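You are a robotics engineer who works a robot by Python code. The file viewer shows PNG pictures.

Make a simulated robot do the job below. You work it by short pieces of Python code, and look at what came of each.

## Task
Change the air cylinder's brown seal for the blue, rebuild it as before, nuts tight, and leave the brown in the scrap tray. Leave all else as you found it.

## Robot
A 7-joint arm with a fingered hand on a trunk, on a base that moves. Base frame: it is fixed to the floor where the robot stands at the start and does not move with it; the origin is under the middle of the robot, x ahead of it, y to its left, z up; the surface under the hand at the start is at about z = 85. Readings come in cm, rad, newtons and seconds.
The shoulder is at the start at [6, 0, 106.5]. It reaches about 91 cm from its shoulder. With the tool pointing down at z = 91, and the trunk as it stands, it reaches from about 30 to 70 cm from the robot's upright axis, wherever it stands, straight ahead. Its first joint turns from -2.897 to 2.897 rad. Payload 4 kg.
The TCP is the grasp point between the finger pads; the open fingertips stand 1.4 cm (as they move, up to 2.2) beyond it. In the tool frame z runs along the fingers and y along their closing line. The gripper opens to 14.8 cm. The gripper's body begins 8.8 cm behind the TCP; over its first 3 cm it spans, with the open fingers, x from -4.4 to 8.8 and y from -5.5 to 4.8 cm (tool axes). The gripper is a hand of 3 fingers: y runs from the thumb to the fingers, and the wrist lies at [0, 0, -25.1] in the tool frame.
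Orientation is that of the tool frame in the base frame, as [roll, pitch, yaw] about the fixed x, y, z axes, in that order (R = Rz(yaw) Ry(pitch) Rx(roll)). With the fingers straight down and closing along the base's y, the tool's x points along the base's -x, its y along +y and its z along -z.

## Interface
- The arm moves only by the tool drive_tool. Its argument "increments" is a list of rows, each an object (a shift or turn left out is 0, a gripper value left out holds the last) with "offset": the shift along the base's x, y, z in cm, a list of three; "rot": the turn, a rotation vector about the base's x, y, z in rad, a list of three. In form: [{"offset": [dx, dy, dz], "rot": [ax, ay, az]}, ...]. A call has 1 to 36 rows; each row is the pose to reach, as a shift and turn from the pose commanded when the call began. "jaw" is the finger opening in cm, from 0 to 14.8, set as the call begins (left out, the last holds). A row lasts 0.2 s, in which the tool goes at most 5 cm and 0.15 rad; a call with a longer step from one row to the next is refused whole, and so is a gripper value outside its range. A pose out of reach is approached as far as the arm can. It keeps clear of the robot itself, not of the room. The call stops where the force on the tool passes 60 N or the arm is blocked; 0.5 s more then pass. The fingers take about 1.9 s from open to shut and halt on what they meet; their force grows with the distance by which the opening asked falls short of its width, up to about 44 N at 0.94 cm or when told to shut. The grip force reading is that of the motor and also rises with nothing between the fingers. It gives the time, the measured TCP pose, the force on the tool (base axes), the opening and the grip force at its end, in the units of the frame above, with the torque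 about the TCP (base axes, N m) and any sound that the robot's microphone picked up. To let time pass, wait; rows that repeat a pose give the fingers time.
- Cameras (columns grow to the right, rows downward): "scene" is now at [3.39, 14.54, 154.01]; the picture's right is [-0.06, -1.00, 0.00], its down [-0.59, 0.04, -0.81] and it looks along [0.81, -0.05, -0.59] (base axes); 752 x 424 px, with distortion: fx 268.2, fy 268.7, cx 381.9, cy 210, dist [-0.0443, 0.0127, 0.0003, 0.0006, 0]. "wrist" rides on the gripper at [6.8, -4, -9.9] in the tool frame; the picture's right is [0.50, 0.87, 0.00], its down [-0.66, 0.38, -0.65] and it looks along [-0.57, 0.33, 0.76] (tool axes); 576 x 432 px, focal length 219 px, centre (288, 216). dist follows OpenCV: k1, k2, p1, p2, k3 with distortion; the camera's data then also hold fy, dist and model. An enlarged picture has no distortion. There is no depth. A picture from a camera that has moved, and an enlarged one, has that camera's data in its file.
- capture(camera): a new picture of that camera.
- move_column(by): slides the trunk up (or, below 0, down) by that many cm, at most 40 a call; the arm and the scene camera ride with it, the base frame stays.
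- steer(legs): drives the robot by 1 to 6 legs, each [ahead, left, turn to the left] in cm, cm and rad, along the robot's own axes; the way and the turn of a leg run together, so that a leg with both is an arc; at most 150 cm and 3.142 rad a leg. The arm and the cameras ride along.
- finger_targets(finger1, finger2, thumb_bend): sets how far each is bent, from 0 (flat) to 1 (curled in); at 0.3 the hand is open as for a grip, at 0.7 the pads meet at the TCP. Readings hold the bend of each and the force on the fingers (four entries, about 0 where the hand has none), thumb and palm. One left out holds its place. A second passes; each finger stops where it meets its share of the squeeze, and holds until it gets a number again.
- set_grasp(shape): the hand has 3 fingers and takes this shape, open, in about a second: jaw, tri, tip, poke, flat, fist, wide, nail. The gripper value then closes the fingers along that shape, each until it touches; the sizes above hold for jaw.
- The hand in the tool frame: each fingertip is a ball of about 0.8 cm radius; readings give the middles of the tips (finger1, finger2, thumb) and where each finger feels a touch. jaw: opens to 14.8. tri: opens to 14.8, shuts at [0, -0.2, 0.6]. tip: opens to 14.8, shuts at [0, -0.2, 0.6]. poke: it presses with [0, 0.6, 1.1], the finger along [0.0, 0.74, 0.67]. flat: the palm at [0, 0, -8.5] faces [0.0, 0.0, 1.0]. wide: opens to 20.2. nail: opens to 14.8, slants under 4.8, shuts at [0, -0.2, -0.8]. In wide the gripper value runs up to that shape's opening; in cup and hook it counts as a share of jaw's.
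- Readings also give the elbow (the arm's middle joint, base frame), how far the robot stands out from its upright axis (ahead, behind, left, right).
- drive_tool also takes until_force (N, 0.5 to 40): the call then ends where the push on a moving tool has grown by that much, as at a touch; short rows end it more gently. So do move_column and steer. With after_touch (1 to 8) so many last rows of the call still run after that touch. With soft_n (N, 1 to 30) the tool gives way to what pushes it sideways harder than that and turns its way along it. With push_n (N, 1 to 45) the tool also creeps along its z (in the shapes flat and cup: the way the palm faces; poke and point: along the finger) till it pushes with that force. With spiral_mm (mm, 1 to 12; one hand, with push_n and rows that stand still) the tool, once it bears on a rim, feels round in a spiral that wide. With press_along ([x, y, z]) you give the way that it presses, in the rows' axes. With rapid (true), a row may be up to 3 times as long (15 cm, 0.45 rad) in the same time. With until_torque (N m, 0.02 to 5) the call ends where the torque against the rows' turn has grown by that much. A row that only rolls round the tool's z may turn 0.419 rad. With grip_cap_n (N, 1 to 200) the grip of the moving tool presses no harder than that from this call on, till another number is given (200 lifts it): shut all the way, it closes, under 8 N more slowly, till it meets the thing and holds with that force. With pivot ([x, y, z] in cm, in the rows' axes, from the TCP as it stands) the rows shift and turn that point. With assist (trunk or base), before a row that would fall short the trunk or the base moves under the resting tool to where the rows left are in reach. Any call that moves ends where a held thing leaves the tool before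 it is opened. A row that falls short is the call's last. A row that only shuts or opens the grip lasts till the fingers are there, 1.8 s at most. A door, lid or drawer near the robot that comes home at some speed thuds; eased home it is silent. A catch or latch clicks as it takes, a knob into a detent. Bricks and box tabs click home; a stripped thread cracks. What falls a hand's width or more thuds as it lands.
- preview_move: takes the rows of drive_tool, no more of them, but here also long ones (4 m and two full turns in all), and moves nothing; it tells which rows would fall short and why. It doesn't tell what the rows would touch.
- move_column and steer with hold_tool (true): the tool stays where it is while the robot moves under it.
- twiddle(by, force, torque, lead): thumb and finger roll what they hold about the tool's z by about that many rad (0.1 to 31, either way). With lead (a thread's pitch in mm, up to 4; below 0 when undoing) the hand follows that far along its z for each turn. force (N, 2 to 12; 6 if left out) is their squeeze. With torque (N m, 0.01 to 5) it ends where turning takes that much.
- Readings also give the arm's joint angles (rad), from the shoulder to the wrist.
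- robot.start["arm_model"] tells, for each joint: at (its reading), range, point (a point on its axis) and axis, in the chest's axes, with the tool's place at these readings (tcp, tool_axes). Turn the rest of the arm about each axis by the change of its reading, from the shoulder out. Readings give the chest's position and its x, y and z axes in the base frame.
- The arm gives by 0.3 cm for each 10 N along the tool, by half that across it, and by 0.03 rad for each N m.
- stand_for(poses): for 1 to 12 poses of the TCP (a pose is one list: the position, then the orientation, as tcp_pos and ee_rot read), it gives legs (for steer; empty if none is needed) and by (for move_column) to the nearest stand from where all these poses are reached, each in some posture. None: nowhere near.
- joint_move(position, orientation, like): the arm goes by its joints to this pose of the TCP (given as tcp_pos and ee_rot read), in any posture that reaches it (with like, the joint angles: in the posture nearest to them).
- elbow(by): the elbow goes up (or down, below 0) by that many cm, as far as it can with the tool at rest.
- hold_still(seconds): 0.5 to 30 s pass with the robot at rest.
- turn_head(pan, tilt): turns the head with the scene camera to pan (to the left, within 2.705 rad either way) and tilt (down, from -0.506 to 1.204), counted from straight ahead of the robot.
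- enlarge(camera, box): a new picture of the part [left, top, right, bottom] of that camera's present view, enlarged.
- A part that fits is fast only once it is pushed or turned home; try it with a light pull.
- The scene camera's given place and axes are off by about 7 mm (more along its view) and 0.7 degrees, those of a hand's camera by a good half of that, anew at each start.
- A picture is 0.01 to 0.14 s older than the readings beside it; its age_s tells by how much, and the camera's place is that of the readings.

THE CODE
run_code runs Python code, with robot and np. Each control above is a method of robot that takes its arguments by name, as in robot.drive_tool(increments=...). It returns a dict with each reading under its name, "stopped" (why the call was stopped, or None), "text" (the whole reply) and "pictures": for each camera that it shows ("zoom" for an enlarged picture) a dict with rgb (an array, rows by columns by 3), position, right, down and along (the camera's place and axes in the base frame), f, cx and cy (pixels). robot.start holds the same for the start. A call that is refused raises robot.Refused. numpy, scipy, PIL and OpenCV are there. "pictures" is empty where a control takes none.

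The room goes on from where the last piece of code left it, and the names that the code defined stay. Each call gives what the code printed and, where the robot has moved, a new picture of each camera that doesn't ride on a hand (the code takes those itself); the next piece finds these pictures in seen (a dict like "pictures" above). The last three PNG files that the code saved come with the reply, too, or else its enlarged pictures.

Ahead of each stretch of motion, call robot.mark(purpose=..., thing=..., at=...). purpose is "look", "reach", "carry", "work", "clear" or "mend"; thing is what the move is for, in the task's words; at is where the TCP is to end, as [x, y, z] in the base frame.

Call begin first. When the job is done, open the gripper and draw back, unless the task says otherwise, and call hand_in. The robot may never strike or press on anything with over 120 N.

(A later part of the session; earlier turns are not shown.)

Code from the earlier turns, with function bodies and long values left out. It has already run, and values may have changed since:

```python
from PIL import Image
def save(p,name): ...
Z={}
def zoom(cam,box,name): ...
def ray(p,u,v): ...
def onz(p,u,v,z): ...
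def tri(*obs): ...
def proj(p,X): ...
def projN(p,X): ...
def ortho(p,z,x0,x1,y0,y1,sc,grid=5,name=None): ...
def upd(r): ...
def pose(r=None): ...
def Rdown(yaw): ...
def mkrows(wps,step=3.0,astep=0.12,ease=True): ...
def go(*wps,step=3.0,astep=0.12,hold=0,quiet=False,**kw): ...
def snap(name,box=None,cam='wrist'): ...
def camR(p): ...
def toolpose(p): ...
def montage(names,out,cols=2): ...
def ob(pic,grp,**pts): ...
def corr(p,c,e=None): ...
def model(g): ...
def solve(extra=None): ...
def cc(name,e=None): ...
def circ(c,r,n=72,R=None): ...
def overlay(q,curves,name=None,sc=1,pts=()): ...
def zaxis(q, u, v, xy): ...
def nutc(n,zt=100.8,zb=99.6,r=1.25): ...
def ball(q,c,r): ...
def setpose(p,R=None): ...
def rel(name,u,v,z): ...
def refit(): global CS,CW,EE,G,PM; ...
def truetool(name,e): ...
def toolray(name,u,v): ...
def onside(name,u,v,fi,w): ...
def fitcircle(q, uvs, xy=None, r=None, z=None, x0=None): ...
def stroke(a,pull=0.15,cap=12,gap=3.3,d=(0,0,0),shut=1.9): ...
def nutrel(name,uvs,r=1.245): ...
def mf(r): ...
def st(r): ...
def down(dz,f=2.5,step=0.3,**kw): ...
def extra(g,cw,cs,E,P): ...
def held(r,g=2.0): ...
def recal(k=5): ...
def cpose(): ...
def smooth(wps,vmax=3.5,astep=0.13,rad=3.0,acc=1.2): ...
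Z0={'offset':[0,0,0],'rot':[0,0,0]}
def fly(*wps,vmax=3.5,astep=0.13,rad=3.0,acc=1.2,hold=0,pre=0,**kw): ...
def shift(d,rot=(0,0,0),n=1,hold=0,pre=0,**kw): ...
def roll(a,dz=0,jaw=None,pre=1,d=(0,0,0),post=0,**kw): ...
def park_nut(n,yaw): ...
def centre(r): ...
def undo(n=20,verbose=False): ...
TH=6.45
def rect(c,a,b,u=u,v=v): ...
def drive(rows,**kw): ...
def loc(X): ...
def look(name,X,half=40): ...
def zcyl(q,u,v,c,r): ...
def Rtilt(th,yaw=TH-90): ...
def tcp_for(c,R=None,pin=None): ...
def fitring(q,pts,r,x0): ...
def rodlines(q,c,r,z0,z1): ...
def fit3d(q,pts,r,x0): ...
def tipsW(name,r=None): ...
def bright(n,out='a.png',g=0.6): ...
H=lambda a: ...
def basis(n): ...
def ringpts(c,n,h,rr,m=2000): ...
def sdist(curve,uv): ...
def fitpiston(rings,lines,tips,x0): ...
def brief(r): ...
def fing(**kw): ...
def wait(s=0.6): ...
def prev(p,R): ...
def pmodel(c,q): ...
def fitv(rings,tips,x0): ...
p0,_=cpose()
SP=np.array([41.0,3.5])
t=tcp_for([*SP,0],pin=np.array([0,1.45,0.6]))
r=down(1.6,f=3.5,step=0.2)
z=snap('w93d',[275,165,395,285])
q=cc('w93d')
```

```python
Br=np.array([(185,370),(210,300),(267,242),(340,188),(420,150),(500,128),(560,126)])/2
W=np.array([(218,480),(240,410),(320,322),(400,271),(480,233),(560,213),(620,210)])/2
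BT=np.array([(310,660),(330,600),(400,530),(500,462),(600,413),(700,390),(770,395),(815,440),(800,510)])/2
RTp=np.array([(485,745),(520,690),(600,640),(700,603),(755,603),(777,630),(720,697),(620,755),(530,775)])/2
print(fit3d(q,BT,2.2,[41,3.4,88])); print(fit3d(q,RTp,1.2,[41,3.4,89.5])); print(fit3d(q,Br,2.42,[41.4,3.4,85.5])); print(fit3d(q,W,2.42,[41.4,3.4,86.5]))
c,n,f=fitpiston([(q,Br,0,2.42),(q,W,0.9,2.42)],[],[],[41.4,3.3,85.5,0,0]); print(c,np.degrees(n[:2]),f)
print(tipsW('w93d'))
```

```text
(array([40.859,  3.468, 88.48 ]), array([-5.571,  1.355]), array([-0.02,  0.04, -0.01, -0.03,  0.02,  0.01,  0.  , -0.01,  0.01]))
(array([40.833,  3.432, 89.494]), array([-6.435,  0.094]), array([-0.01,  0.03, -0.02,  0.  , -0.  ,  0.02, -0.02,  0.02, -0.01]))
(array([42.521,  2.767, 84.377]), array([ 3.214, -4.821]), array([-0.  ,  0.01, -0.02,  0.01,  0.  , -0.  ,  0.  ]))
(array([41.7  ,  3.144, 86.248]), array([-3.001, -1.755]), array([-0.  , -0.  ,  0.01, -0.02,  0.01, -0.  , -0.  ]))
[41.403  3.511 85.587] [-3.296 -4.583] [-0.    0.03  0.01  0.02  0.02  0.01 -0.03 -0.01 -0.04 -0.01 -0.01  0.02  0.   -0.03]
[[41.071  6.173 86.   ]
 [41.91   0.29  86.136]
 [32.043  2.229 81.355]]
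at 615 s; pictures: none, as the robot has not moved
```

```python
p0,R0=cpose(); pin=np.array([0,2.08,0.8]); c=p0+R0.apply(pin)
R22=Rtilt(22.5); t=tcp_for(c+[0,0,-0.17],R22,pin); print(t-p0)
r=fly((t,R22),vmax=0.8,astep=0.04,acc=0.4,hold=2); st(r)
z=snap('w94d',[275,165,395,285]); print(tipsW('w94d'))
```

```text
[-0.016 -0.002  0.043]
t 616.8 pos [39.29, 3.26, 86.0] cmd [39.43  3.32 85.82] rot [2.736, -0.001, 1.683] F [0.1, 0.3, -0.5] [ 0.2  -0.01 -0.57] gap 9.01 [0.9, 0.8, 0.0, 0.0, 0.0, 0.0] stop 
mean [ 0.2  -0.01 -0.57] tips [[3.06, 1.48, 0.47], [-2.91, 2.83, 0.65], [0.02, -8.52, 0.47]] touch [[2.69, 1.57, 0.83], [-2.18, 2.6, 0.69], None]
[[40.64   6.3   86.061]
 [42.615  0.513 86.393]
 [31.832  2.264 82.139]]
at 617 s; pictures: scene, w94d.png
```

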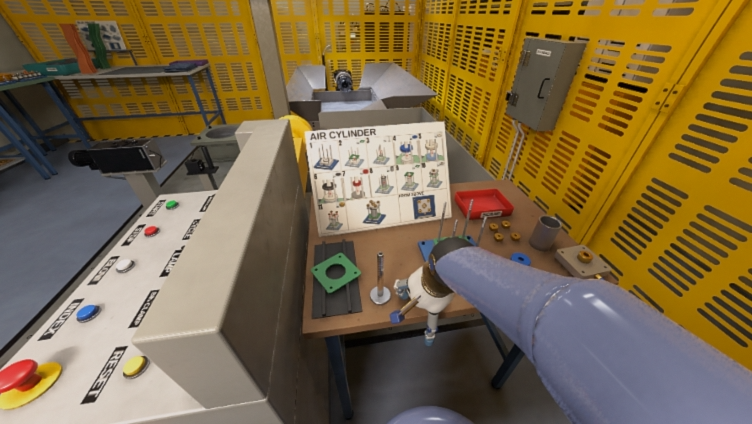

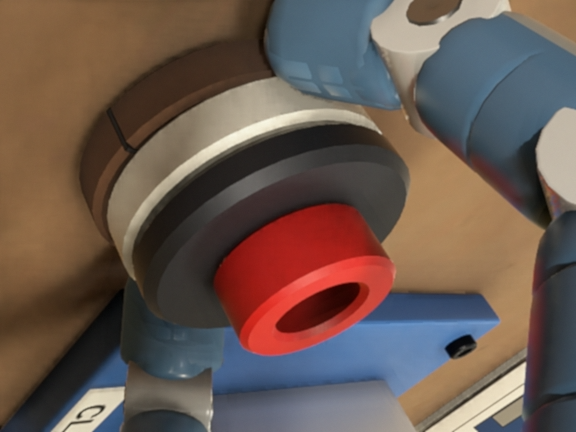

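```python
robot.mark(purpose='clear',thing='brown seal with the rings above it',at=[39.5,3,95])
r=fing(finger1=0.49,finger2=0.49)
z=snap('w95d',[270,155,390,275]); q=cc('w95d')
Image.fromarray(np.clip(z['rgb']*1.4,0,255).astype(np.uint8)).resize((1152,864),Image.BICUBIC).save('b.png')
s=snap('s95',[490,235,550,275],cam='scene')
```

```text
[0.49, 0.5, 0.3] [[4.15, 2.27, 0.58], [-4.03, 2.27, 0.59], [0.04, -8.5, 0.55]] [0.1, 0.1, 0.1, 0.1, 0.1, 0.0] None [ 0.36 -0.02  0.21] [-0.5, 0.5, 0.0] []
at 618 s; pictures: scene, w95d.png, b.png, s95.png
```

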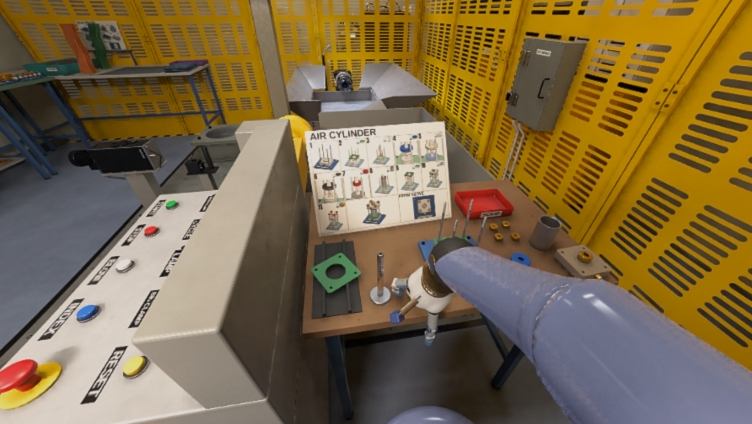

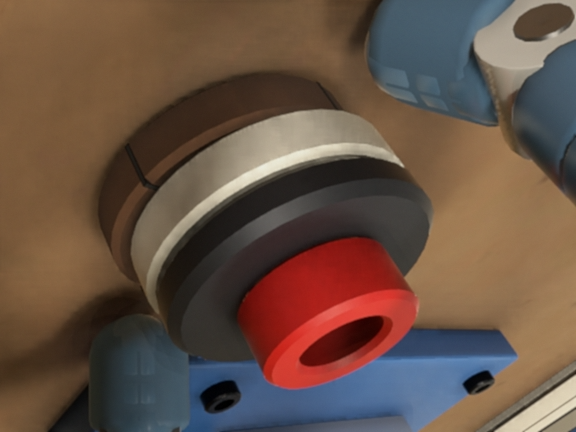

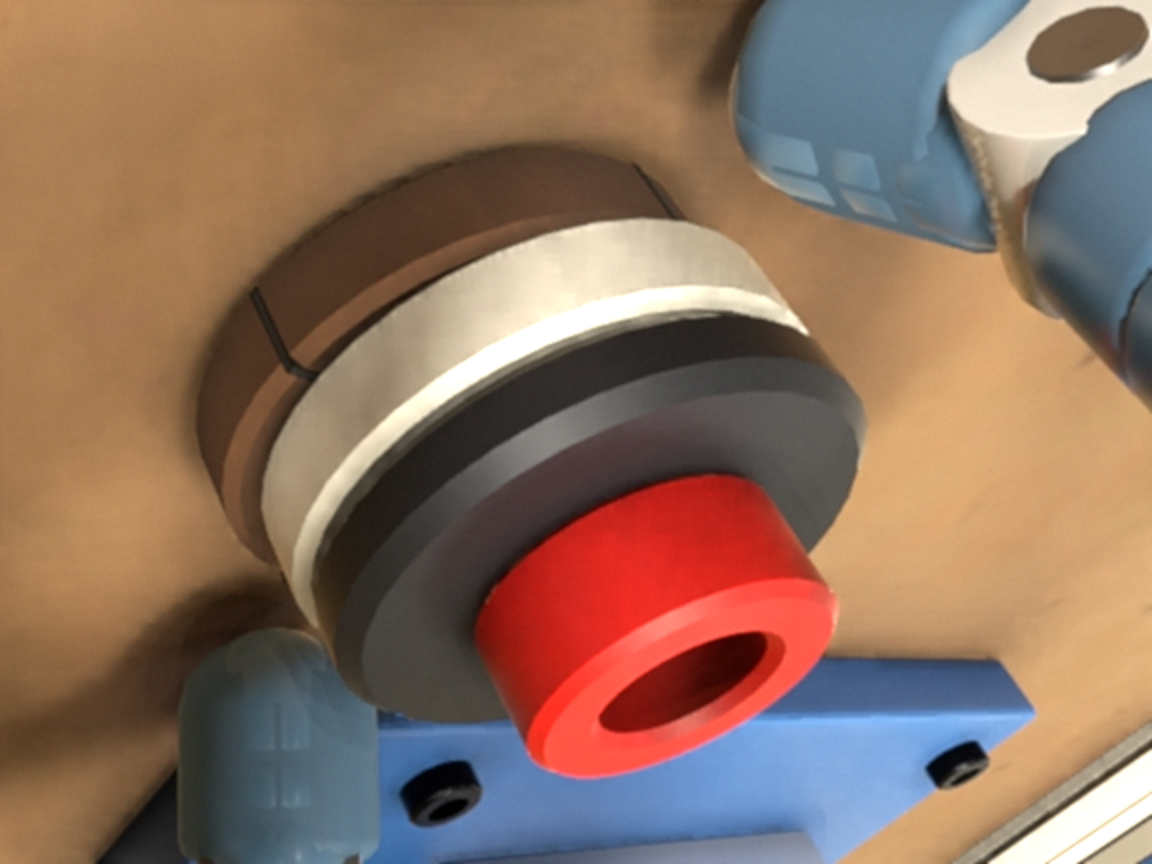

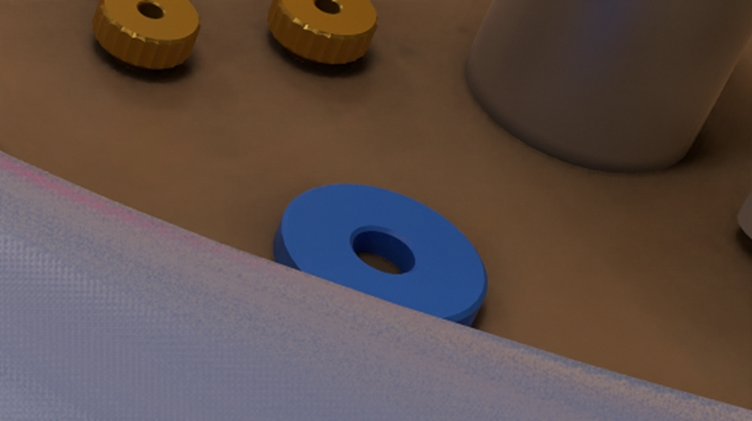

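```python
Br=np.array([(198,410),(215,338),(252,292),(330,222),(420,173),(510,146),(580,148),(635,165)])/2
W=np.array([(262,500),(278,435),(318,376),(400,304),(490,256),(570,228),(650,218),(700,225)])/2
BT=np.array([(362,660),(380,605),(450,530),(540,462),(630,417),(720,395),(800,397),(850,432),(848,495)])/2
RH=np.array([(598,722),(620,692),(680,652),(740,632),(768,640),(755,672),(700,710),(640,731),(612,731)])/2
print('br',fitcircle(q,Br,r=2.42,z=85.0,x0=[41,3]),'\nw',fitcircle(q,W,r=2.42,z=85.9,x0=[41,3]),'\nbt',fitcircle(q,BT,z=87.6,x0=[41,3,2.2]),'\nrh',fitcircle(q,RH,z=88.75,x0=[41,3,0.7]))
qs=cc('s95')
BL=[(282,222),(295,195),(340,184),(400,197),(455,232),(484,275),(478,302),(450,317)]
BH=[(351,236),(370,227),(400,236),(415,258),(405,273),(375,268),(356,252)]
print(fitcircle(qs,BL,z=85.9,x0=[50,-25,2.3]),fitcircle(qs,BH,z=85.9,x0=[50,-25,0.8]))
RB=Rdown(TH-30)
for pp in ([50.8,-25.4,104.5],[50.8,-25.4,86.4],[41.7,12.3,102],[41.7,12.3,90.5],[41.3,3.4,87]):
    print(pp,prev(pp,RB).split('\n')[0])
```

```text
br ((array([41.515,  3.479]), 2.42, 85.0), array([-0.009,  0.034, -0.016, -0.016, -0.008,  0.022, -0.006, -0.   ])) 
w ((array([41.831,  3.586]), 2.42, 85.9), array([ 0.019,  0.01 ,  0.004, -0.006, -0.03 , -0.009,  0.014,  0.03 ])) 
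bt ((array([41.988,  3.57 ]), np.float64(2.268646452041144), 87.6), array([ 0.012,  0.008, -0.049,  0.003,  0.037,  0.008, -0.011, -0.015,  0.007])) 
rh ((array([42.017,  3.634]), np.float64(0.711948402550819), 88.75), array([ 0.06 , -0.014, -0.045,  0.006,  0.027,  0.018, -0.035, -0.025,  0.009]))
((array([ 50.215, -25.873]), np.float64(2.3982866275325314), 85.9), array([-0.031,  0.05 ,  0.015, -0.032, -0.048,  0.054,  0.045, -0.051])) ((array([ 50.28 , -25.992]), np.float64(0.7871938520746087), 85.9), array([ 0.014,  0.01 ,  0.009, -0.041,  0.038,  0.008, -0.038]))
[50.8, -25.4, 104.5] every row is in reach
[50.8, -25.4, 86.4] every row is in reach
[41.7, 12.3, 102] every row is in reach
[41.7, 12.3, 90.5] every row is in reach
[41.3, 3.4, 87] every row is in reach
at 618 s; pictures: scene
```

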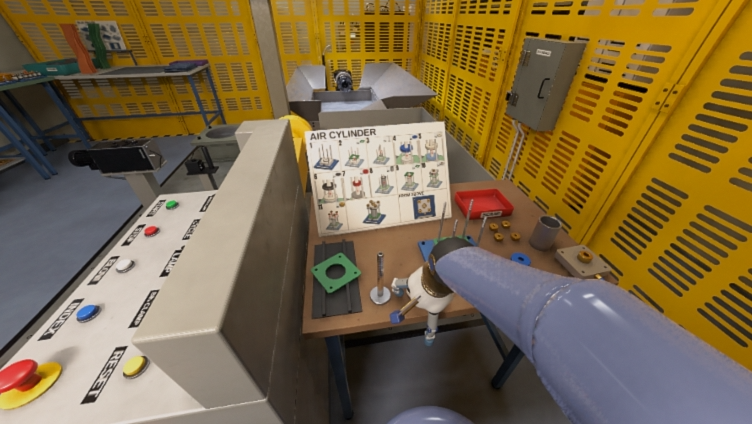

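```python
STK={'br':(41.515,3.479),'w':(41.83,3.586),'b':(41.99,3.57),'r':(42.02,3.63)}
p0,R0=cpose()
robot.mark(purpose='reach',thing='blue seal',at=[50.5,-25.6,86.4])
r=fly(([p0[0]-0.3,p0[1]-0.3,92.0],R0),([40,-1,105],Rdown(TH-75)),([50.5,-25.6,105],RB),rad=5,vmax=4)
r=fly([50.5,-25.6,90.0],jaw=6.2,hold=1); st(r)
p=snap('w96'); z=look('w96z',[50.5,-25.6,85.9],half=64)
```

```text
t 622.2 pos [50.48, -25.67, 105.15] cmd [ 50.5 -25.6 105. ] rot [3.135, -0.002, 2.729] F [-0.1, -0.4, -0.3] None gap 10.07 [0.1, 0.1, 0.1, 0.0, 0.1, 0.0] stop 
t 624.0 pos [50.62, -25.44, 90.03] cmd [ 50.5 -25.6  90. ] rot [3.135, -0.002, 2.728] F [0.4, 0.2, 0.2] None gap 6.21 [0.0, 0.0, 0.0, 0.1, 0.0, 0.0] stop 
mean None tips [[3.23, 2.03, 0.59], [-3.32, 1.96, 0.57], [0.01, -3.85, 0.64]] touch None
at 624 s; pictures: scene, w96.png, w96z.png
```

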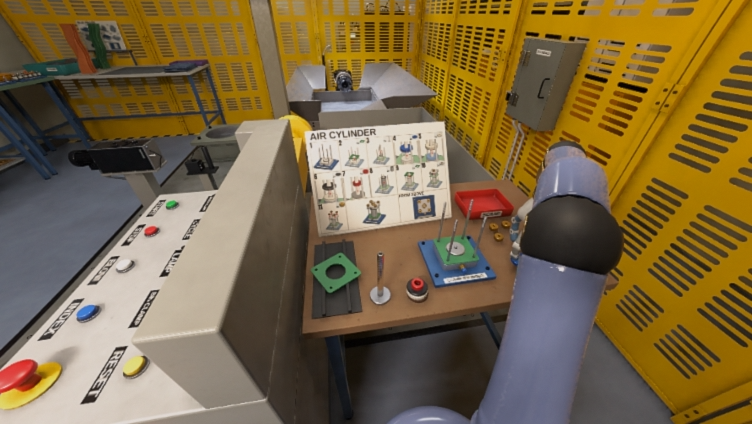

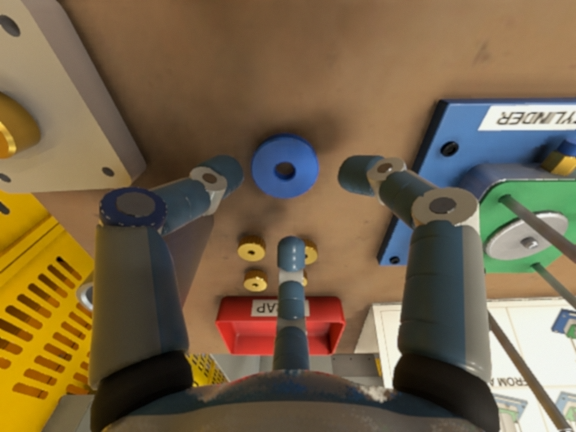

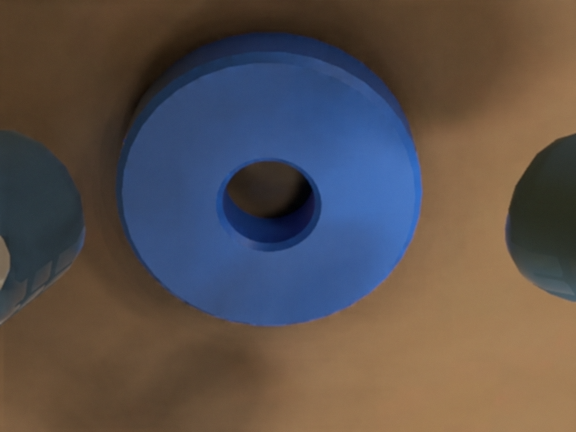

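```python
q=cc('w96z')
H=[(217,203),(235,168),(270,156),(305,170),(321,203),(305,238),(270,251),(232,236)]
O=[(117,190),(130,243),(170,295),(265,326),(350,303),(408,245),(422,185)]
(ch,rh,_),f=fitcircle(q,H,z=85.9,x0=[50.5,-25.6,0.8]); print(ch,rh,f)
(co,ro,_),f=fitcircle(q,O,z=85.8,x0=[50.5,-25.6,2.4]); print(co,ro,f)
pt,_=toolpose(Z['w96z']); d=(ch+co)/2-pt[:2]; print(pt,d)
s=snap('s96',[355,240,445,310],cam='scene')
```

```text
[ 50.339 -25.95 ] 0.8458025451323178 [-0.006 -0.004  0.015 -0.002 -0.01  -0.001  0.013 -0.004]
[ 50.355 -25.961] 2.4562842690641946 [-0.016 -0.016  0.041  0.009 -0.04  -0.001  0.022]
[ 50.649 -25.547  90.08 ] [-0.302 -0.409]
at 624 s; pictures: s96.png
```

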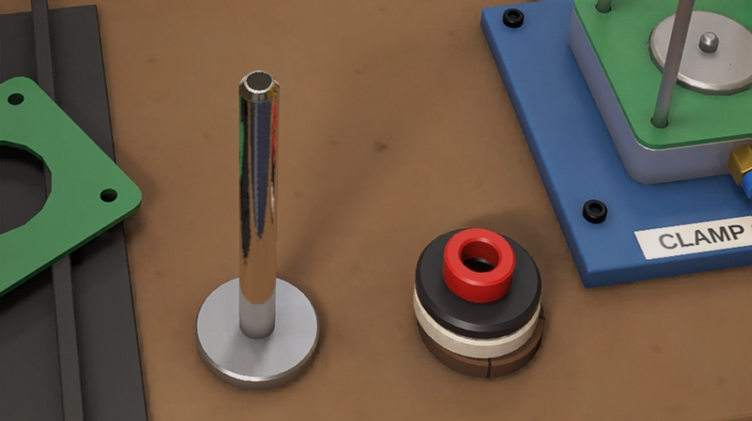

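```python
p0,_=cpose(); t=np.array([p0[0]+d[0]+0.05,p0[1]+d[1]+0.08,86.95])
r=fly(t,vmax=1.5)
r=down(1.0,f=3.0,step=0.2); st(r)
z=look('w97z',[50.35,-25.95,85.9],half=72)
```

```text
t 625.0 pos [50.3, -25.84, 87.04] cmd [ 50.25 -25.93  86.95] rot [3.135, -0.002, 2.728] F [0.4, 0.2, 0.0] None gap 6.21 [0.1, 0.1, 0.0, 0.1, 0.0, 0.1] stop 
t 626.5 pos [50.22, -25.9, 86.5] cmd [ 50.25 -25.93  86.5 ] rot [3.135, 0.0, 2.728] F [0.1, -0.2, 1.1] None gap 6.25 [0.0, 1.1, 0.0, 0.0, 0.1, 0.0] stop stopped in row 5: the force on the tool changed by as much as was aske
mean None tips [[3.23, 2.03, 0.59], [-3.32, 1.96, 0.57], [0.01, -3.85, 0.64]] touch [None, [-3.46, 1.7, 1.48], None]
at 626 s; pictures: scene, w97z.png
```

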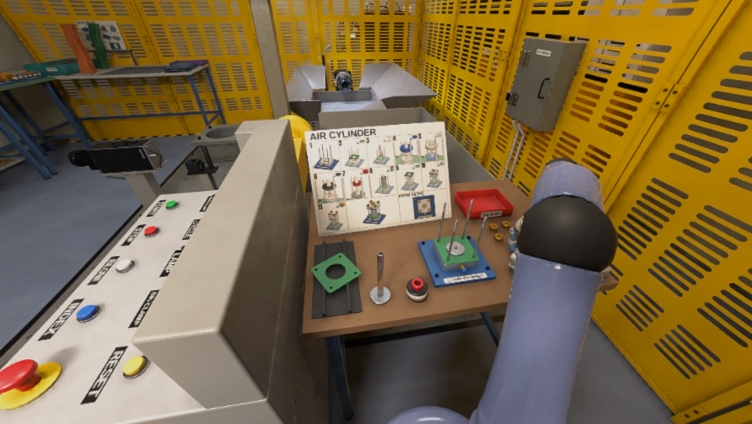

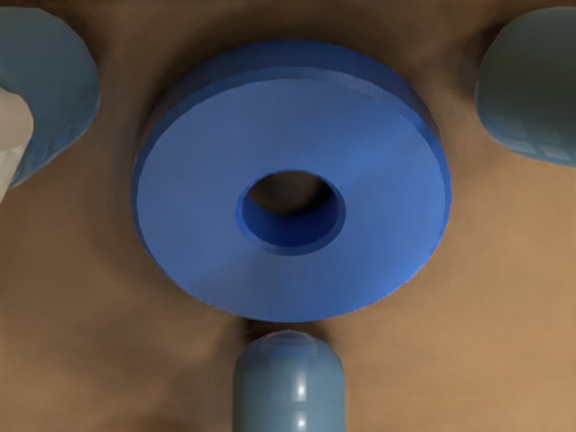

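```python
r=drive([Z0]*4,push_n=5); brief(r); st(r)
r=drive([Z0]*4,jaw=0,grip_cap_n=10,push_n=5); brief(r); st(r); print(r['bend'])
z=look('w98z',[50.35,-25.95,85.9],half=72)
```

```text
t 627.6 pos [50.22, -25.88, 86.48] cmd [ 50.25 -25.93  86.5 ] rot [3.135, 0.0, 2.728] F [0.0, 0.2, 5.9] [-0.29  0.22  4.26] gap 6.22 [3.8, 1.2, 0.1, 0.0, 0.6, 0.0] stop 
mean [-0.29  0.22  4.26] tips [[3.23, 2.03, 0.59], [-3.32, 1.96, 0.57], [0.01, -3.85, 0.64]] touch [[3.41, 1.81, 1.54], [-3.48, 1.85, 1.43], [-0.05, -4.27, 1.57]]
t 628.9 pos [50.2, -25.92, 86.46] cmd [ 50.25 -25.93  86.5 ] rot [3.137, 0.0, 2.728] F [-0.4, -0.8, 4.5] [-0.5  -0.26  5.5 ] gap 4.48 [7.1, 6.6, 0.0, 0.0, 6.3, 0.0] stop 
mean [-0.5  -0.26  5.5 ] tips [[2.74, 1.5, 0.62], [-2.71, 1.53, 0.56], [-0.04, -2.77, 0.71]] touch [[2.33, 1.18, 0.9], [-2.23, 1.4, 0.83], [-0.16, -2.39, 0.64]]
[0.58, 0.58, 0.58]
at 629 s; pictures: scene, w98z.png
```

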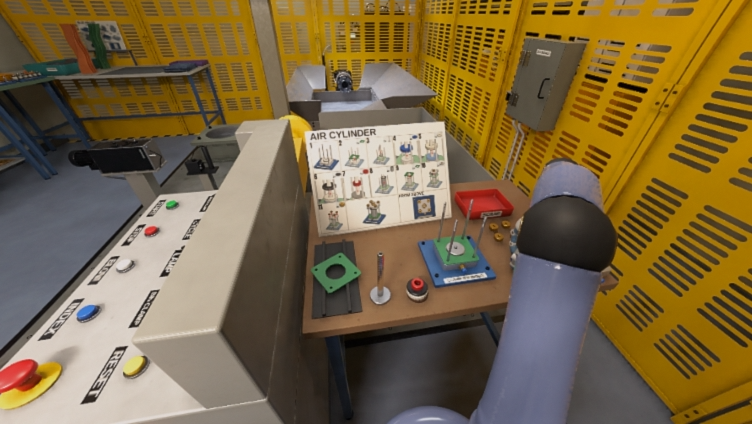

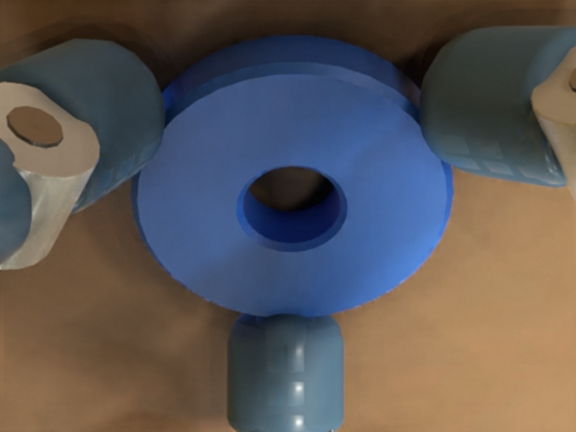

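```python
robot.mark(purpose='carry',thing='blue seal',at=[41.7,12.3,90.6])
rows=[{'offset':[0,0,z]} for z in (0.3,0.8,1.6,2.4,3.0,3.0)]
r=drive(rows); brief(r); st(r); print(r['bend'])
z=snap('w99z',[220,140,364,248]); z2=Z['w98z']; print(z2['cx'],z2['cy'],z2['f'],z['cx'],z['cy'],z['f'])
```

```text
t 630.5 pos [50.22, -25.92, 89.43] cmd [ 50.25 -25.93  89.5 ] rot [3.135, 0.0, 2.728] F [1.0, -0.4, -0.3] None gap 4.59 [8.1, 8.0, 0.0, 0.0, 8.4, 0.1] stop 
mean None tips [[2.64, 1.47, 0.5], [-2.6, 1.42, 0.51], [-0.02, -2.77, 0.53]] touch [[2.26, 1.05, 0.6], [-2.08, 1.3, 0.65], [-0.15, -2.35, 0.53]]
[0.58, 0.58, 0.58]
272.0 248.0 874.3 272.0 304.0 874.3
at 630 s; pictures: scene, w99z.png
```

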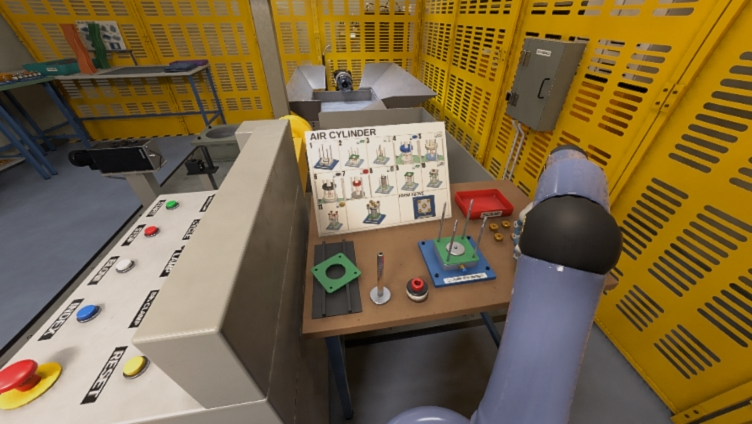

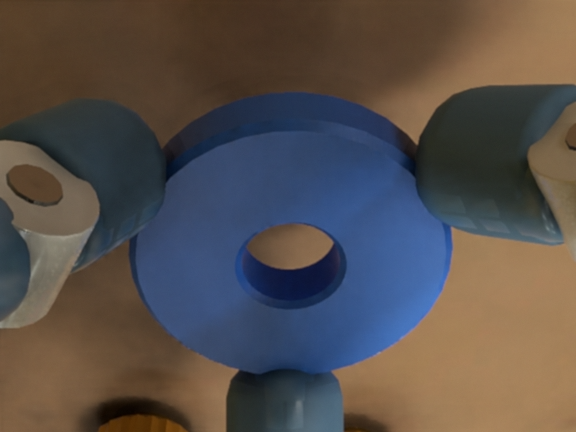

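```python
qs=cc('s96'); print(onz(qs,259,82,99.0),onz(qs,258,327,85.8))
H=[(236,262),(255,232),(291,221),(328,232),(347,262),(330,296),(291,309),(252,295)]
pt,Rt_=toolpose(z); q=cc('w99z')
(ch,rh,zh),f=fitcircle(q,H,r=0.846,x0=[50.3,-25.9,88.9]); print(ch,zh,f,Rt_.inv().apply(np.r_[ch,zh]-pt))
(ch,rh,zh),f=fitcircle(q,H,z=pt[2]-0.56,x0=[50.3,-25.9,0.85]); HB=Rt_.inv().apply(np.r_[ch,zh]-pt); print(ch,rh,f,HB)
r=fly([50.0,-25.0,104.8],[41.7,12.2,104.8],rad=6,vmax=3.5,acc=0.9,hold=2); st(r)
p=snap('w100'); z=snap('w100z',[216,110,360,218+20])
```

```text
[41.52  12.194 99.   ] [41.267 12.202 85.8  ]
[ 50.139 -25.86 ] 88.8528670396188 [ 0.002  0.004  0.004 -0.006 -0.001  0.     0.011 -0.013] [0.081 0.144 0.533]
[ 50.161 -25.857] 0.8481990796818829 [ 0.002  0.004  0.004 -0.006 -0.001  0.     0.011 -0.013] [0.062 0.156 0.561]
t 634.7 pos [41.63, 12.15, 104.53] cmd [ 41.7  12.2 104.8] rot [3.133, 0.0, 2.729] F [-0.2, -0.1, -0.5] [-0.1   0.2  -0.05] gap 4.52 [7.8, 7.8, 0.0, 0.1, 8.1, 0.0] stop 
mean [-0.1   0.2  -0.05] tips [[2.64, 1.47, 0.5], [-2.6, 1.42, 0.51], [-0.02, -2.77, 0.53]] touch [[2.17, 1.11, 0.55], [-2.1, 1.27, 0.53], [-0.14, -2.31, 0.5]]
at 635 s; pictures: scene, w100.png, w100z.png
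```

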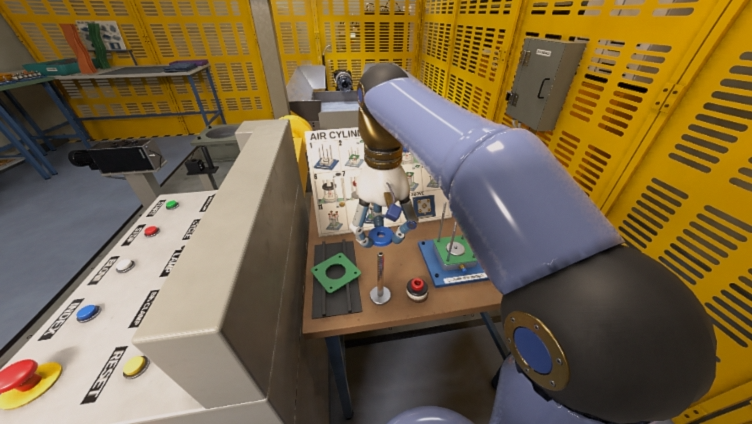

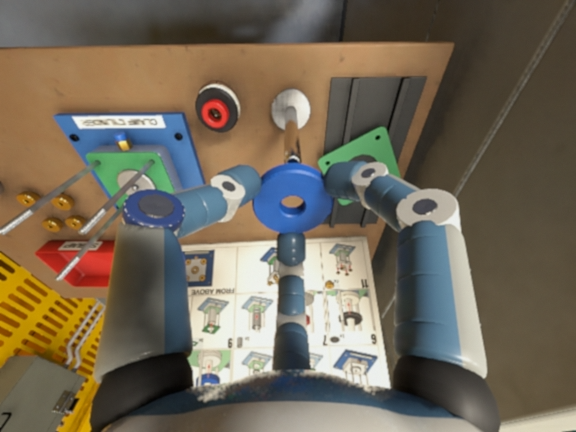

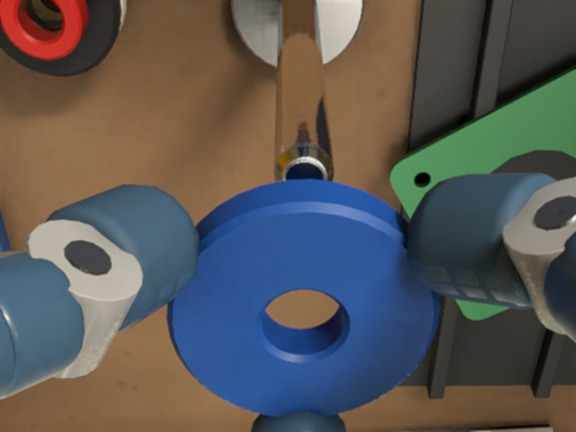

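```python
z=snap('w100t',[268,138,316,174]); z2=snap('w100f',[255,82,327,136]); s=snap('s100',[345,215,415,310],cam='scene')
```

```text
at 635 s; pictures: w100t.png, w100f.png, s100.png
```

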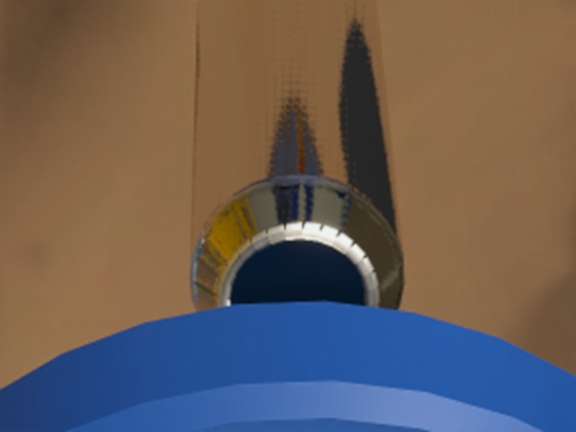

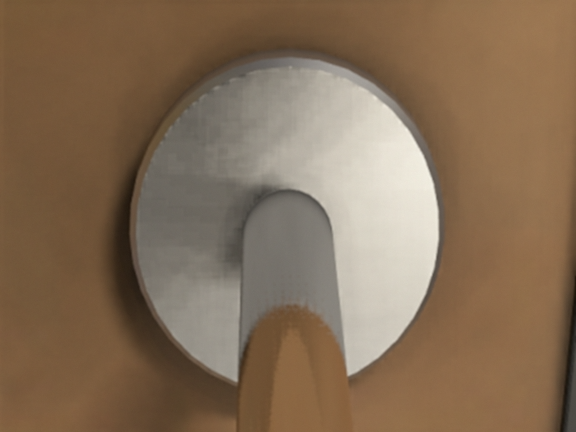

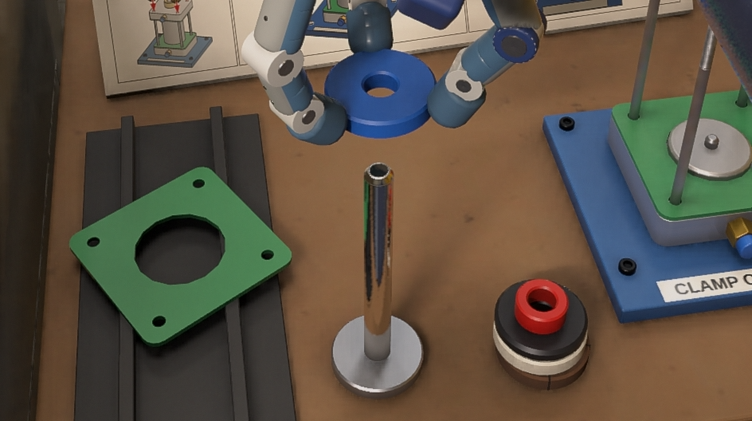

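```python
qt=cc('w100t'); T=[(230,300),(238,275),(262,249),(298,239),(335,250),(358,275),(367,300)]
(ct,rt,_),f=fitcircle(qt,T,z=99.0,x0=[41.6,12.2,0.4]); print('tip',ct,rt,f)
qf=cc('w100f'); F=[(137,230),(150,165),(200,95),(288,66),(375,95),(425,165),(438,225),(415,320),(355,370),(225,375),(160,310)]
(cf,rf,_),f=fitcircle(qf,F,z=85.8,x0=[41.6,12.2,2.3]); print('flange',cf,rf,f)
pt,Rt_=toolpose(Z['w100t']); hole=pt+Rt_.apply(HB); print('hole',hole,'tool',pt)
qs=cc('s100'); print('scene tip',onz(qs,379,171,99.0),'hole',onz(qs,380,85,hole[2]),'flange',onz(qs,378,351,85.8))
X,e=tri((qt,298,298),(qs,379,171)); print(X,e)
```

```text
tip [41.408 12.238] 0.43638512059931717 [ 0.    -0.005  0.004  0.006 -0.003 -0.009  0.008]
flange [41.321 12.211] 2.302980003675868 [ 0.006 -0.004  0.026  0.003 -0.001 -0.034 -0.012  0.057 -0.019  0.007 -0.028]
hole [ 41.758  12.204 103.94 ] tool [ 41.752  12.034 104.5  ]
scene tip [41.506 12.177 99.   ] hole [ 41.881  12.132 103.94 ] flange [41.33 12.19 85.8 ]
[41.215 12.203 99.304] [0.01, 0.01]
at 635 s; pictures: none, as the robot has not moved
```

```python
p0,_=cpose()
r=fly([p0[0]-0.39,p0[1]+0.04,101.05],vmax=1.2,acc=0.6,hold=2); st(r)
z=snap('w101z',[256,175,328,229]); z2=snap('w101f',[255,90,327,144]); s=snap('s101',[360,230,402,270],cam='scene')
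```

```text
t 636.2 pos [41.4, 12.08, 100.84] cmd [ 41.31  12.24 101.05] rot [3.133, 0.0, 2.729] F [0.1, 0.1, 0.6] [ 0.32  0.47 -0.66] gap 4.52 [7.9, 7.7, 0.0, 0.1, 8.1, 0.0] stop 
mean [ 0.32  0.47 -0.66] tips [[2.64, 1.47, 0.5], [-2.6, 1.42, 0.51], [-0.02, -2.77, 0.53]] touch [[2.26, 1.1, 0.54], [-2.11, 1.33, 0.59], [-0.05, -2.3, 0.53]]
at 636 s; pictures: scene, w101z.png, w101f.png, s101.png
```

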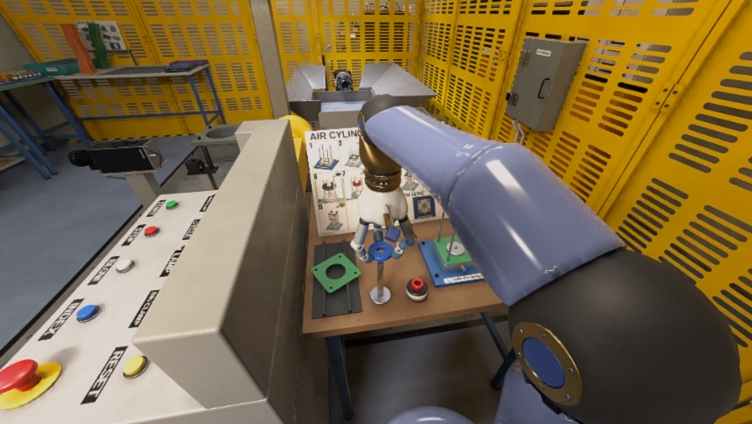

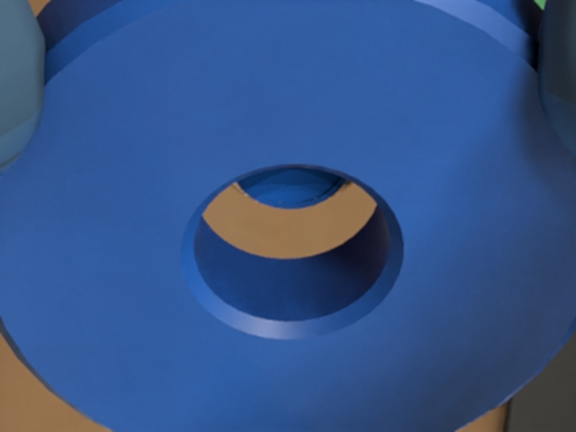

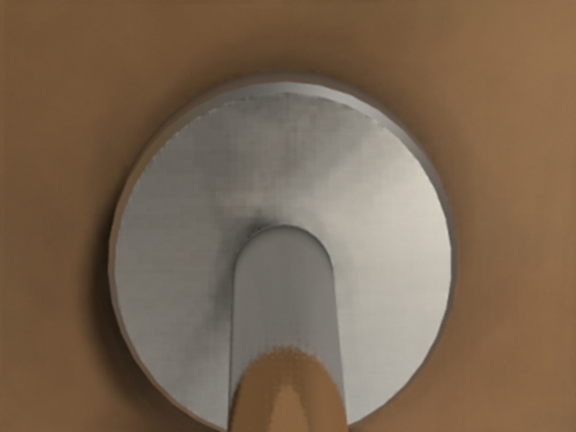

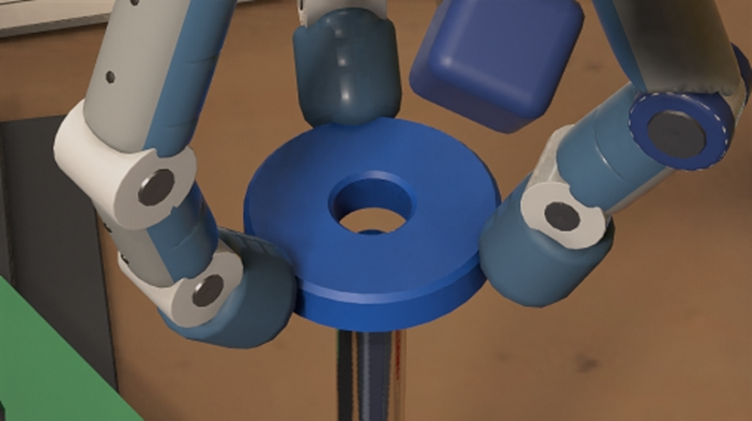

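```python
q=cc('w101z'); pt,Rt_=toolpose(Z['w101z']); hole=pt+Rt_.apply(HB)
(ct,rt,_),f=fitcircle(q,[(236,185),(260,202),(290,208),(320,202),(346,183)],z=99.0,r=0.49,x0=[41.4,12.2]); print(ct,f,hole)
qf=cc('w101f'); F=[(115,262),(135,185),(195,120),(288,93),(380,122),(438,195),(451,260),(430,350),(360,420),(215,420),(140,350)]
(cf,rf,_),f=fitcircle(qf,F,z=85.8,x0=[41.6,12.2,2.3]); print('flange',cf,rf)
d=(ct*0.6+cf*0.4)-hole[:2]; print(d)
if np.linalg.norm(d)<0.25:
    robot.mark(purpose='work',thing='blue seal',at=[41.35,12.2,90.7])
    rows=[{'offset':[float(d[0]),float(d[1]),-0.25*(k+1)]} for k in range(9)]
    r=drive(rows,until_force=3); brief(r); st(r)
    z=snap('w102z',[220,140,364,248]); s=snap('s102',[345,225,415,310],cam='scene')
```

```text
[41.365 12.168] [ 0.021 -0.004 -0.012 -0.005  0.021] [ 41.287  12.172 100.305]
flange [41.212 12.155] 2.315706031194873
[ 0.016 -0.009]
t 638.5 pos [41.28, 12.17, 98.55] cmd [41.33 12.23 98.8 ] rot [3.133, -0.001, 2.729] F [0.4, 0.5, 0.3] None gap 4.58 [9.0, 8.3, 0.0, 0.0, 8.0, 0.0] stop 
mean None tips [[2.64, 1.47, 0.5], [-2.6, 1.42, 0.51], [-0.02, -2.77, 0.53]] touch [[2.18, 1.17, 0.57], [-2.19, 1.32, 0.58], [-0.11, -2.28, 0.5]]
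at 639 s; pictures: scene, w102z.png, s102.png
```

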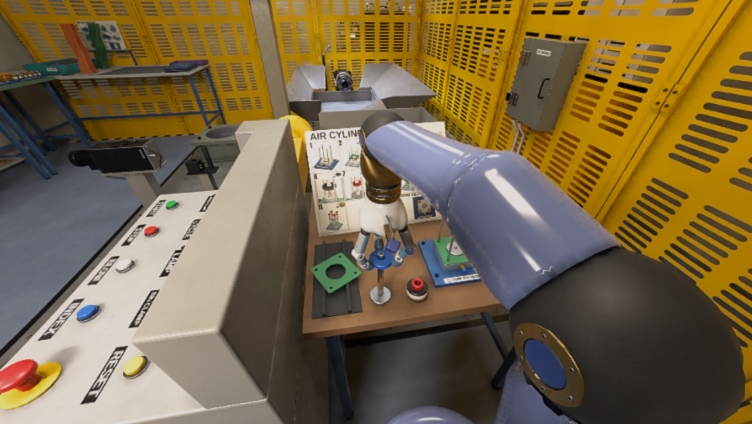

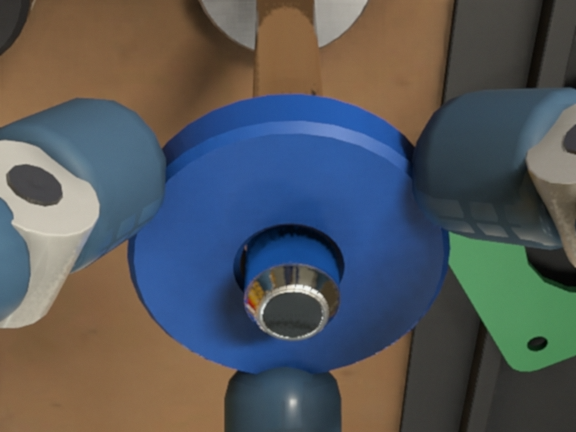

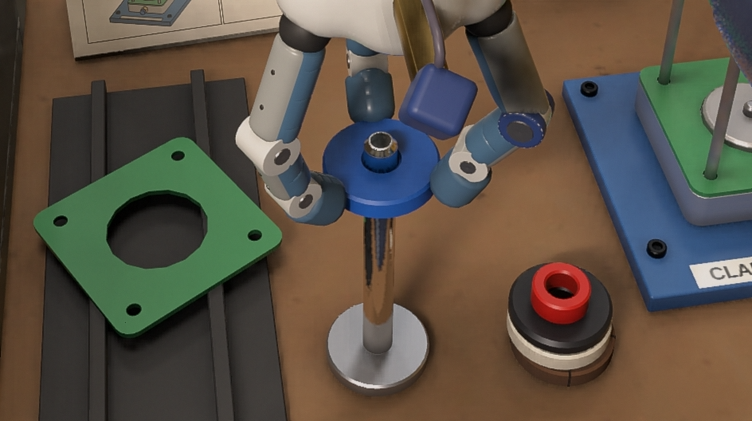

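```python
p0,_=cpose()
r=fly([p0[0]-0.03,p0[1],91.1],vmax=0.5,acc=0.5,until_force=4); st(r)
s=snap('s103',[345,235,415,315],cam='scene')
if not r['stopped']:
    robot.mark(purpose='clear',thing='blue seal',at=[41.3,12.2,102])
    r=shift([0,0,0],jaw=6.2,hold=1); st(r)
z=snap('w103z',[220,100,364,248]); s=snap('s103b',[345,235,415,315],cam='scene')
```

```text
t 642.3 pos [41.23, 12.24, 90.79] cmd [41.3  12.23 91.1 ] rot [3.133, -0.001, 2.729] F [-0.1, 0.5, 1.0] None gap 4.58 [8.5, 7.8, 0.0, 0.1, 8.2, 0.0] stop 
mean None tips [[2.64, 1.47, 0.5], [-2.6, 1.42, 0.51], [-0.02, -2.77, 0.53]] touch [[2.18, 1.1, 0.48], [-2.08, 1.31, 0.64], [-0.15, -2.29, 0.49]]
t 643.7 pos [41.23, 12.24, 90.83] cmd [41.3  12.23 91.1 ] rot [3.133, 0.0, 2.729] F [0.4, 0.2, 0.4] [ 0.13 -0.05 -0.19] gap 6.2 [0.1, 0.0, 0.0, 0.0, 0.0, 0.1] stop 
mean [ 0.13 -0.05 -0.19] tips [[3.26, 1.97, 0.57], [-3.34, 1.86, 0.65], [-0.03, -3.91, 0.58]] touch None
at 644 s; pictures: scene, s103.png, w103z.png, s103b.png
```

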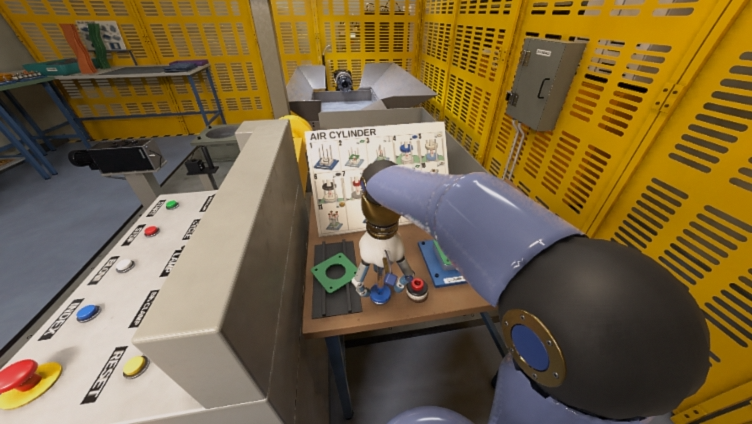

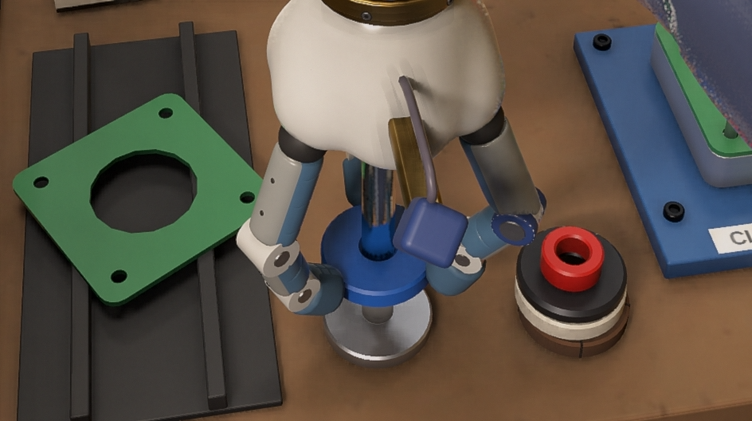

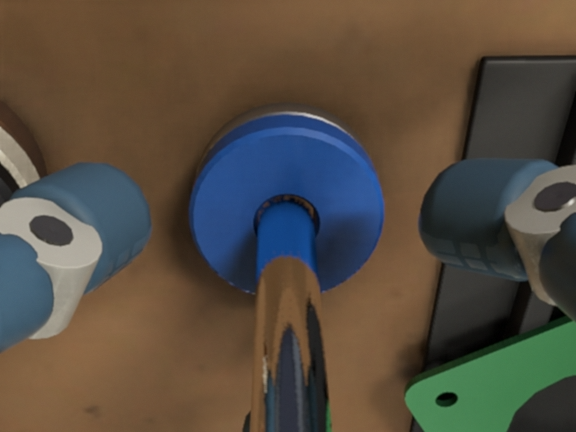

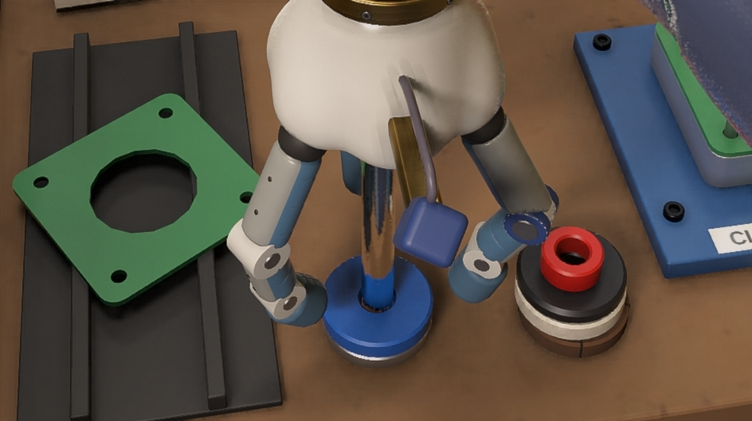

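```python
p0,_=cpose()
robot.mark(purpose='reach',thing='white ring, black disc and red collar',at=[41.9,3.5,87.1])
r=fly([p0[0],p0[1],102.5],[41.85,3.5,102.5],[41.85,3.5,90.6],rad=2.5,vmax=3,hold=1); st(r)
z=look('w104z',[41.9,3.55,87.6],half=56); s=snap('s104',[360,245,450,315],cam='scene')
```

```text
t 646.8 pos [41.71, 3.44, 90.42] cmd [41.85  3.5  90.6 ] rot [3.133, -0.001, 2.729] F [0.5, -0.2, 0.2] None gap 6.23 [0.0, 0.1, 0.0, 0.0, 0.0, 0.0] stop 
mean None tips [[3.26, 1.97, 0.57], [-3.34, 1.86, 0.65], [-0.03, -3.91, 0.58]] touch None
at 647 s; pictures: scene, w104z.png, s104.png
```

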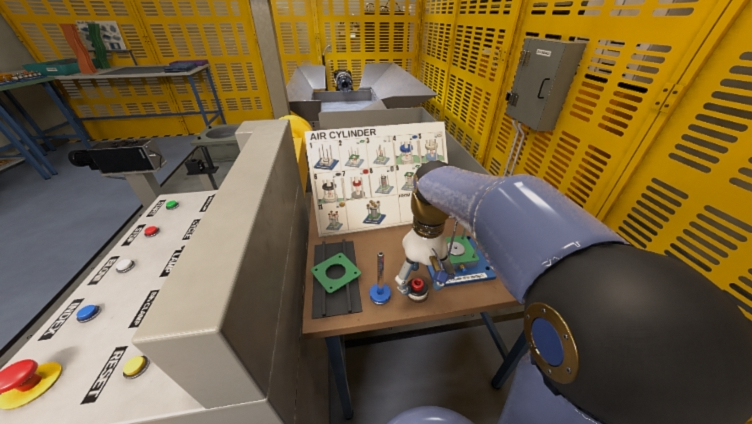

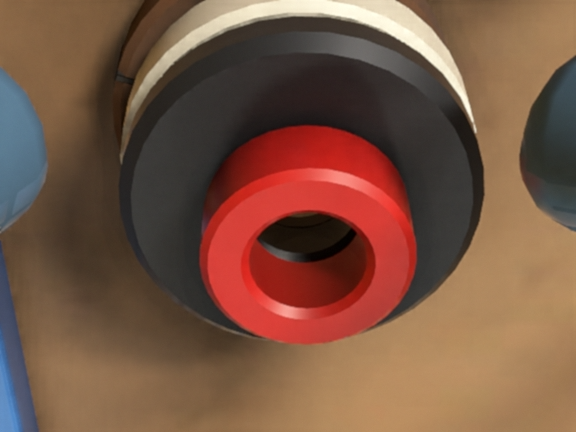

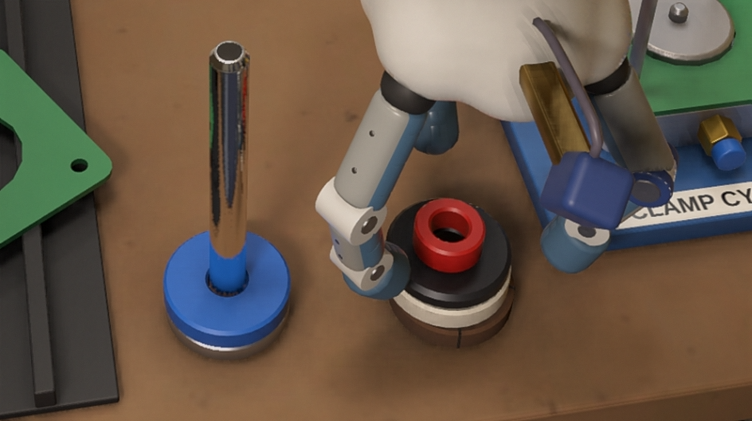

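```python
q=cc('w104z'); pt,Rt_=toolpose(Z['w104z'])
BT=[(131,200),(150,135),(210,75),(300,52),(390,78),(450,135),(472,190),(455,255),(160,270)]
(cb,rb,_),f=fitcircle(q,BT,z=87.6,x0=[41.9,3.5,2.3]); print('black',cb,rb,f)
WT=[(124,150),(150,75),(200,32),(250,17),(300,13),(370,22),(430,60),(470,120)]
(cw,rw,_),f=fitcircle(q,WT,z=86.8,r=2.27,x0=[41.9,3.5]); print('white',cw,rw,f)
RHo=[(241,262),(262,222),(308,209),(355,222),(376,262),(355,305),(308,320),(262,305)]
(cr,rr,_),f=fitcircle(q,RHo,z=88.8,x0=[41.9,3.5,0.8]); print('red',cr,rr,f, pt)
```

```text
black [41.804  3.71 ] 2.225883448260017 [ 0.025  0.006  0.031  0.02  -0.05  -0.05   0.036  0.032 -0.051]
white [41.62   3.642] 2.27 [ 0.084  0.072  0.034 -0.047 -0.08  -0.015  0.03   0.139]
red [41.846  3.784] 0.8591212910788913 [-0.013  0.023 -0.007  0.002 -0.015  0.013  0.007 -0.01 ] [41.837  3.394 90.304]
at 647 s; pictures: none, as the robot has not moved
```

```python
p0,_=cpose()
r=fly([p0[0]-0.08,p0[1]+0.12,87.3],vmax=1.2,acc=0.6,hold=1); 
print(toolpose(snap('w105a',[220,150,364,258]))[0])
if abs(r['tcp_pos'][2]-87.1)<0.18:
    r=drive([Z0]*3,jaw=0,grip_cap_n=10); brief(r); st(r); print(centre(r))
    z=snap('w105z',[220,150,364,258]); s=snap('s105',[390,260,450,310],cam='scene')
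```

```text
t 648.4 pos [41.73, 3.65, 87.04] cmd [41.77  3.62 87.3 ] rot [3.133, -0.001, 2.729] F [0.0, -0.1, -0.5] None gap 6.23 [0.0, 0.0, 0.0, 0.0, 0.0, 0.0] stop 
[41.708  3.488 87.034]
t 650.0 pos [41.73, 3.65, 86.99] cmd [41.77  3.62 87.3 ] rot [3.133, -0.001, 2.729] F [0.3, -1.0, 0.0] [-0.01 -0.07 -0.01] gap 4.64 [7.8, 8.2, 0.0, 0.0, 7.6, 0.0] stop 
mean [-0.01 -0.07 -0.01] tips [[2.59, 1.49, 0.43], [-2.56, 1.49, 0.5], [-0.03, -2.86, 0.54]] touch [[2.26, 1.17, 0.47], [-2.09, 1.31, 0.5], [-0.05, -2.39, 0.41]]
[-0.013  0.089  0.   ]
at 650 s; pictures: scene, w105a.png, w105z.png, s105.png
```

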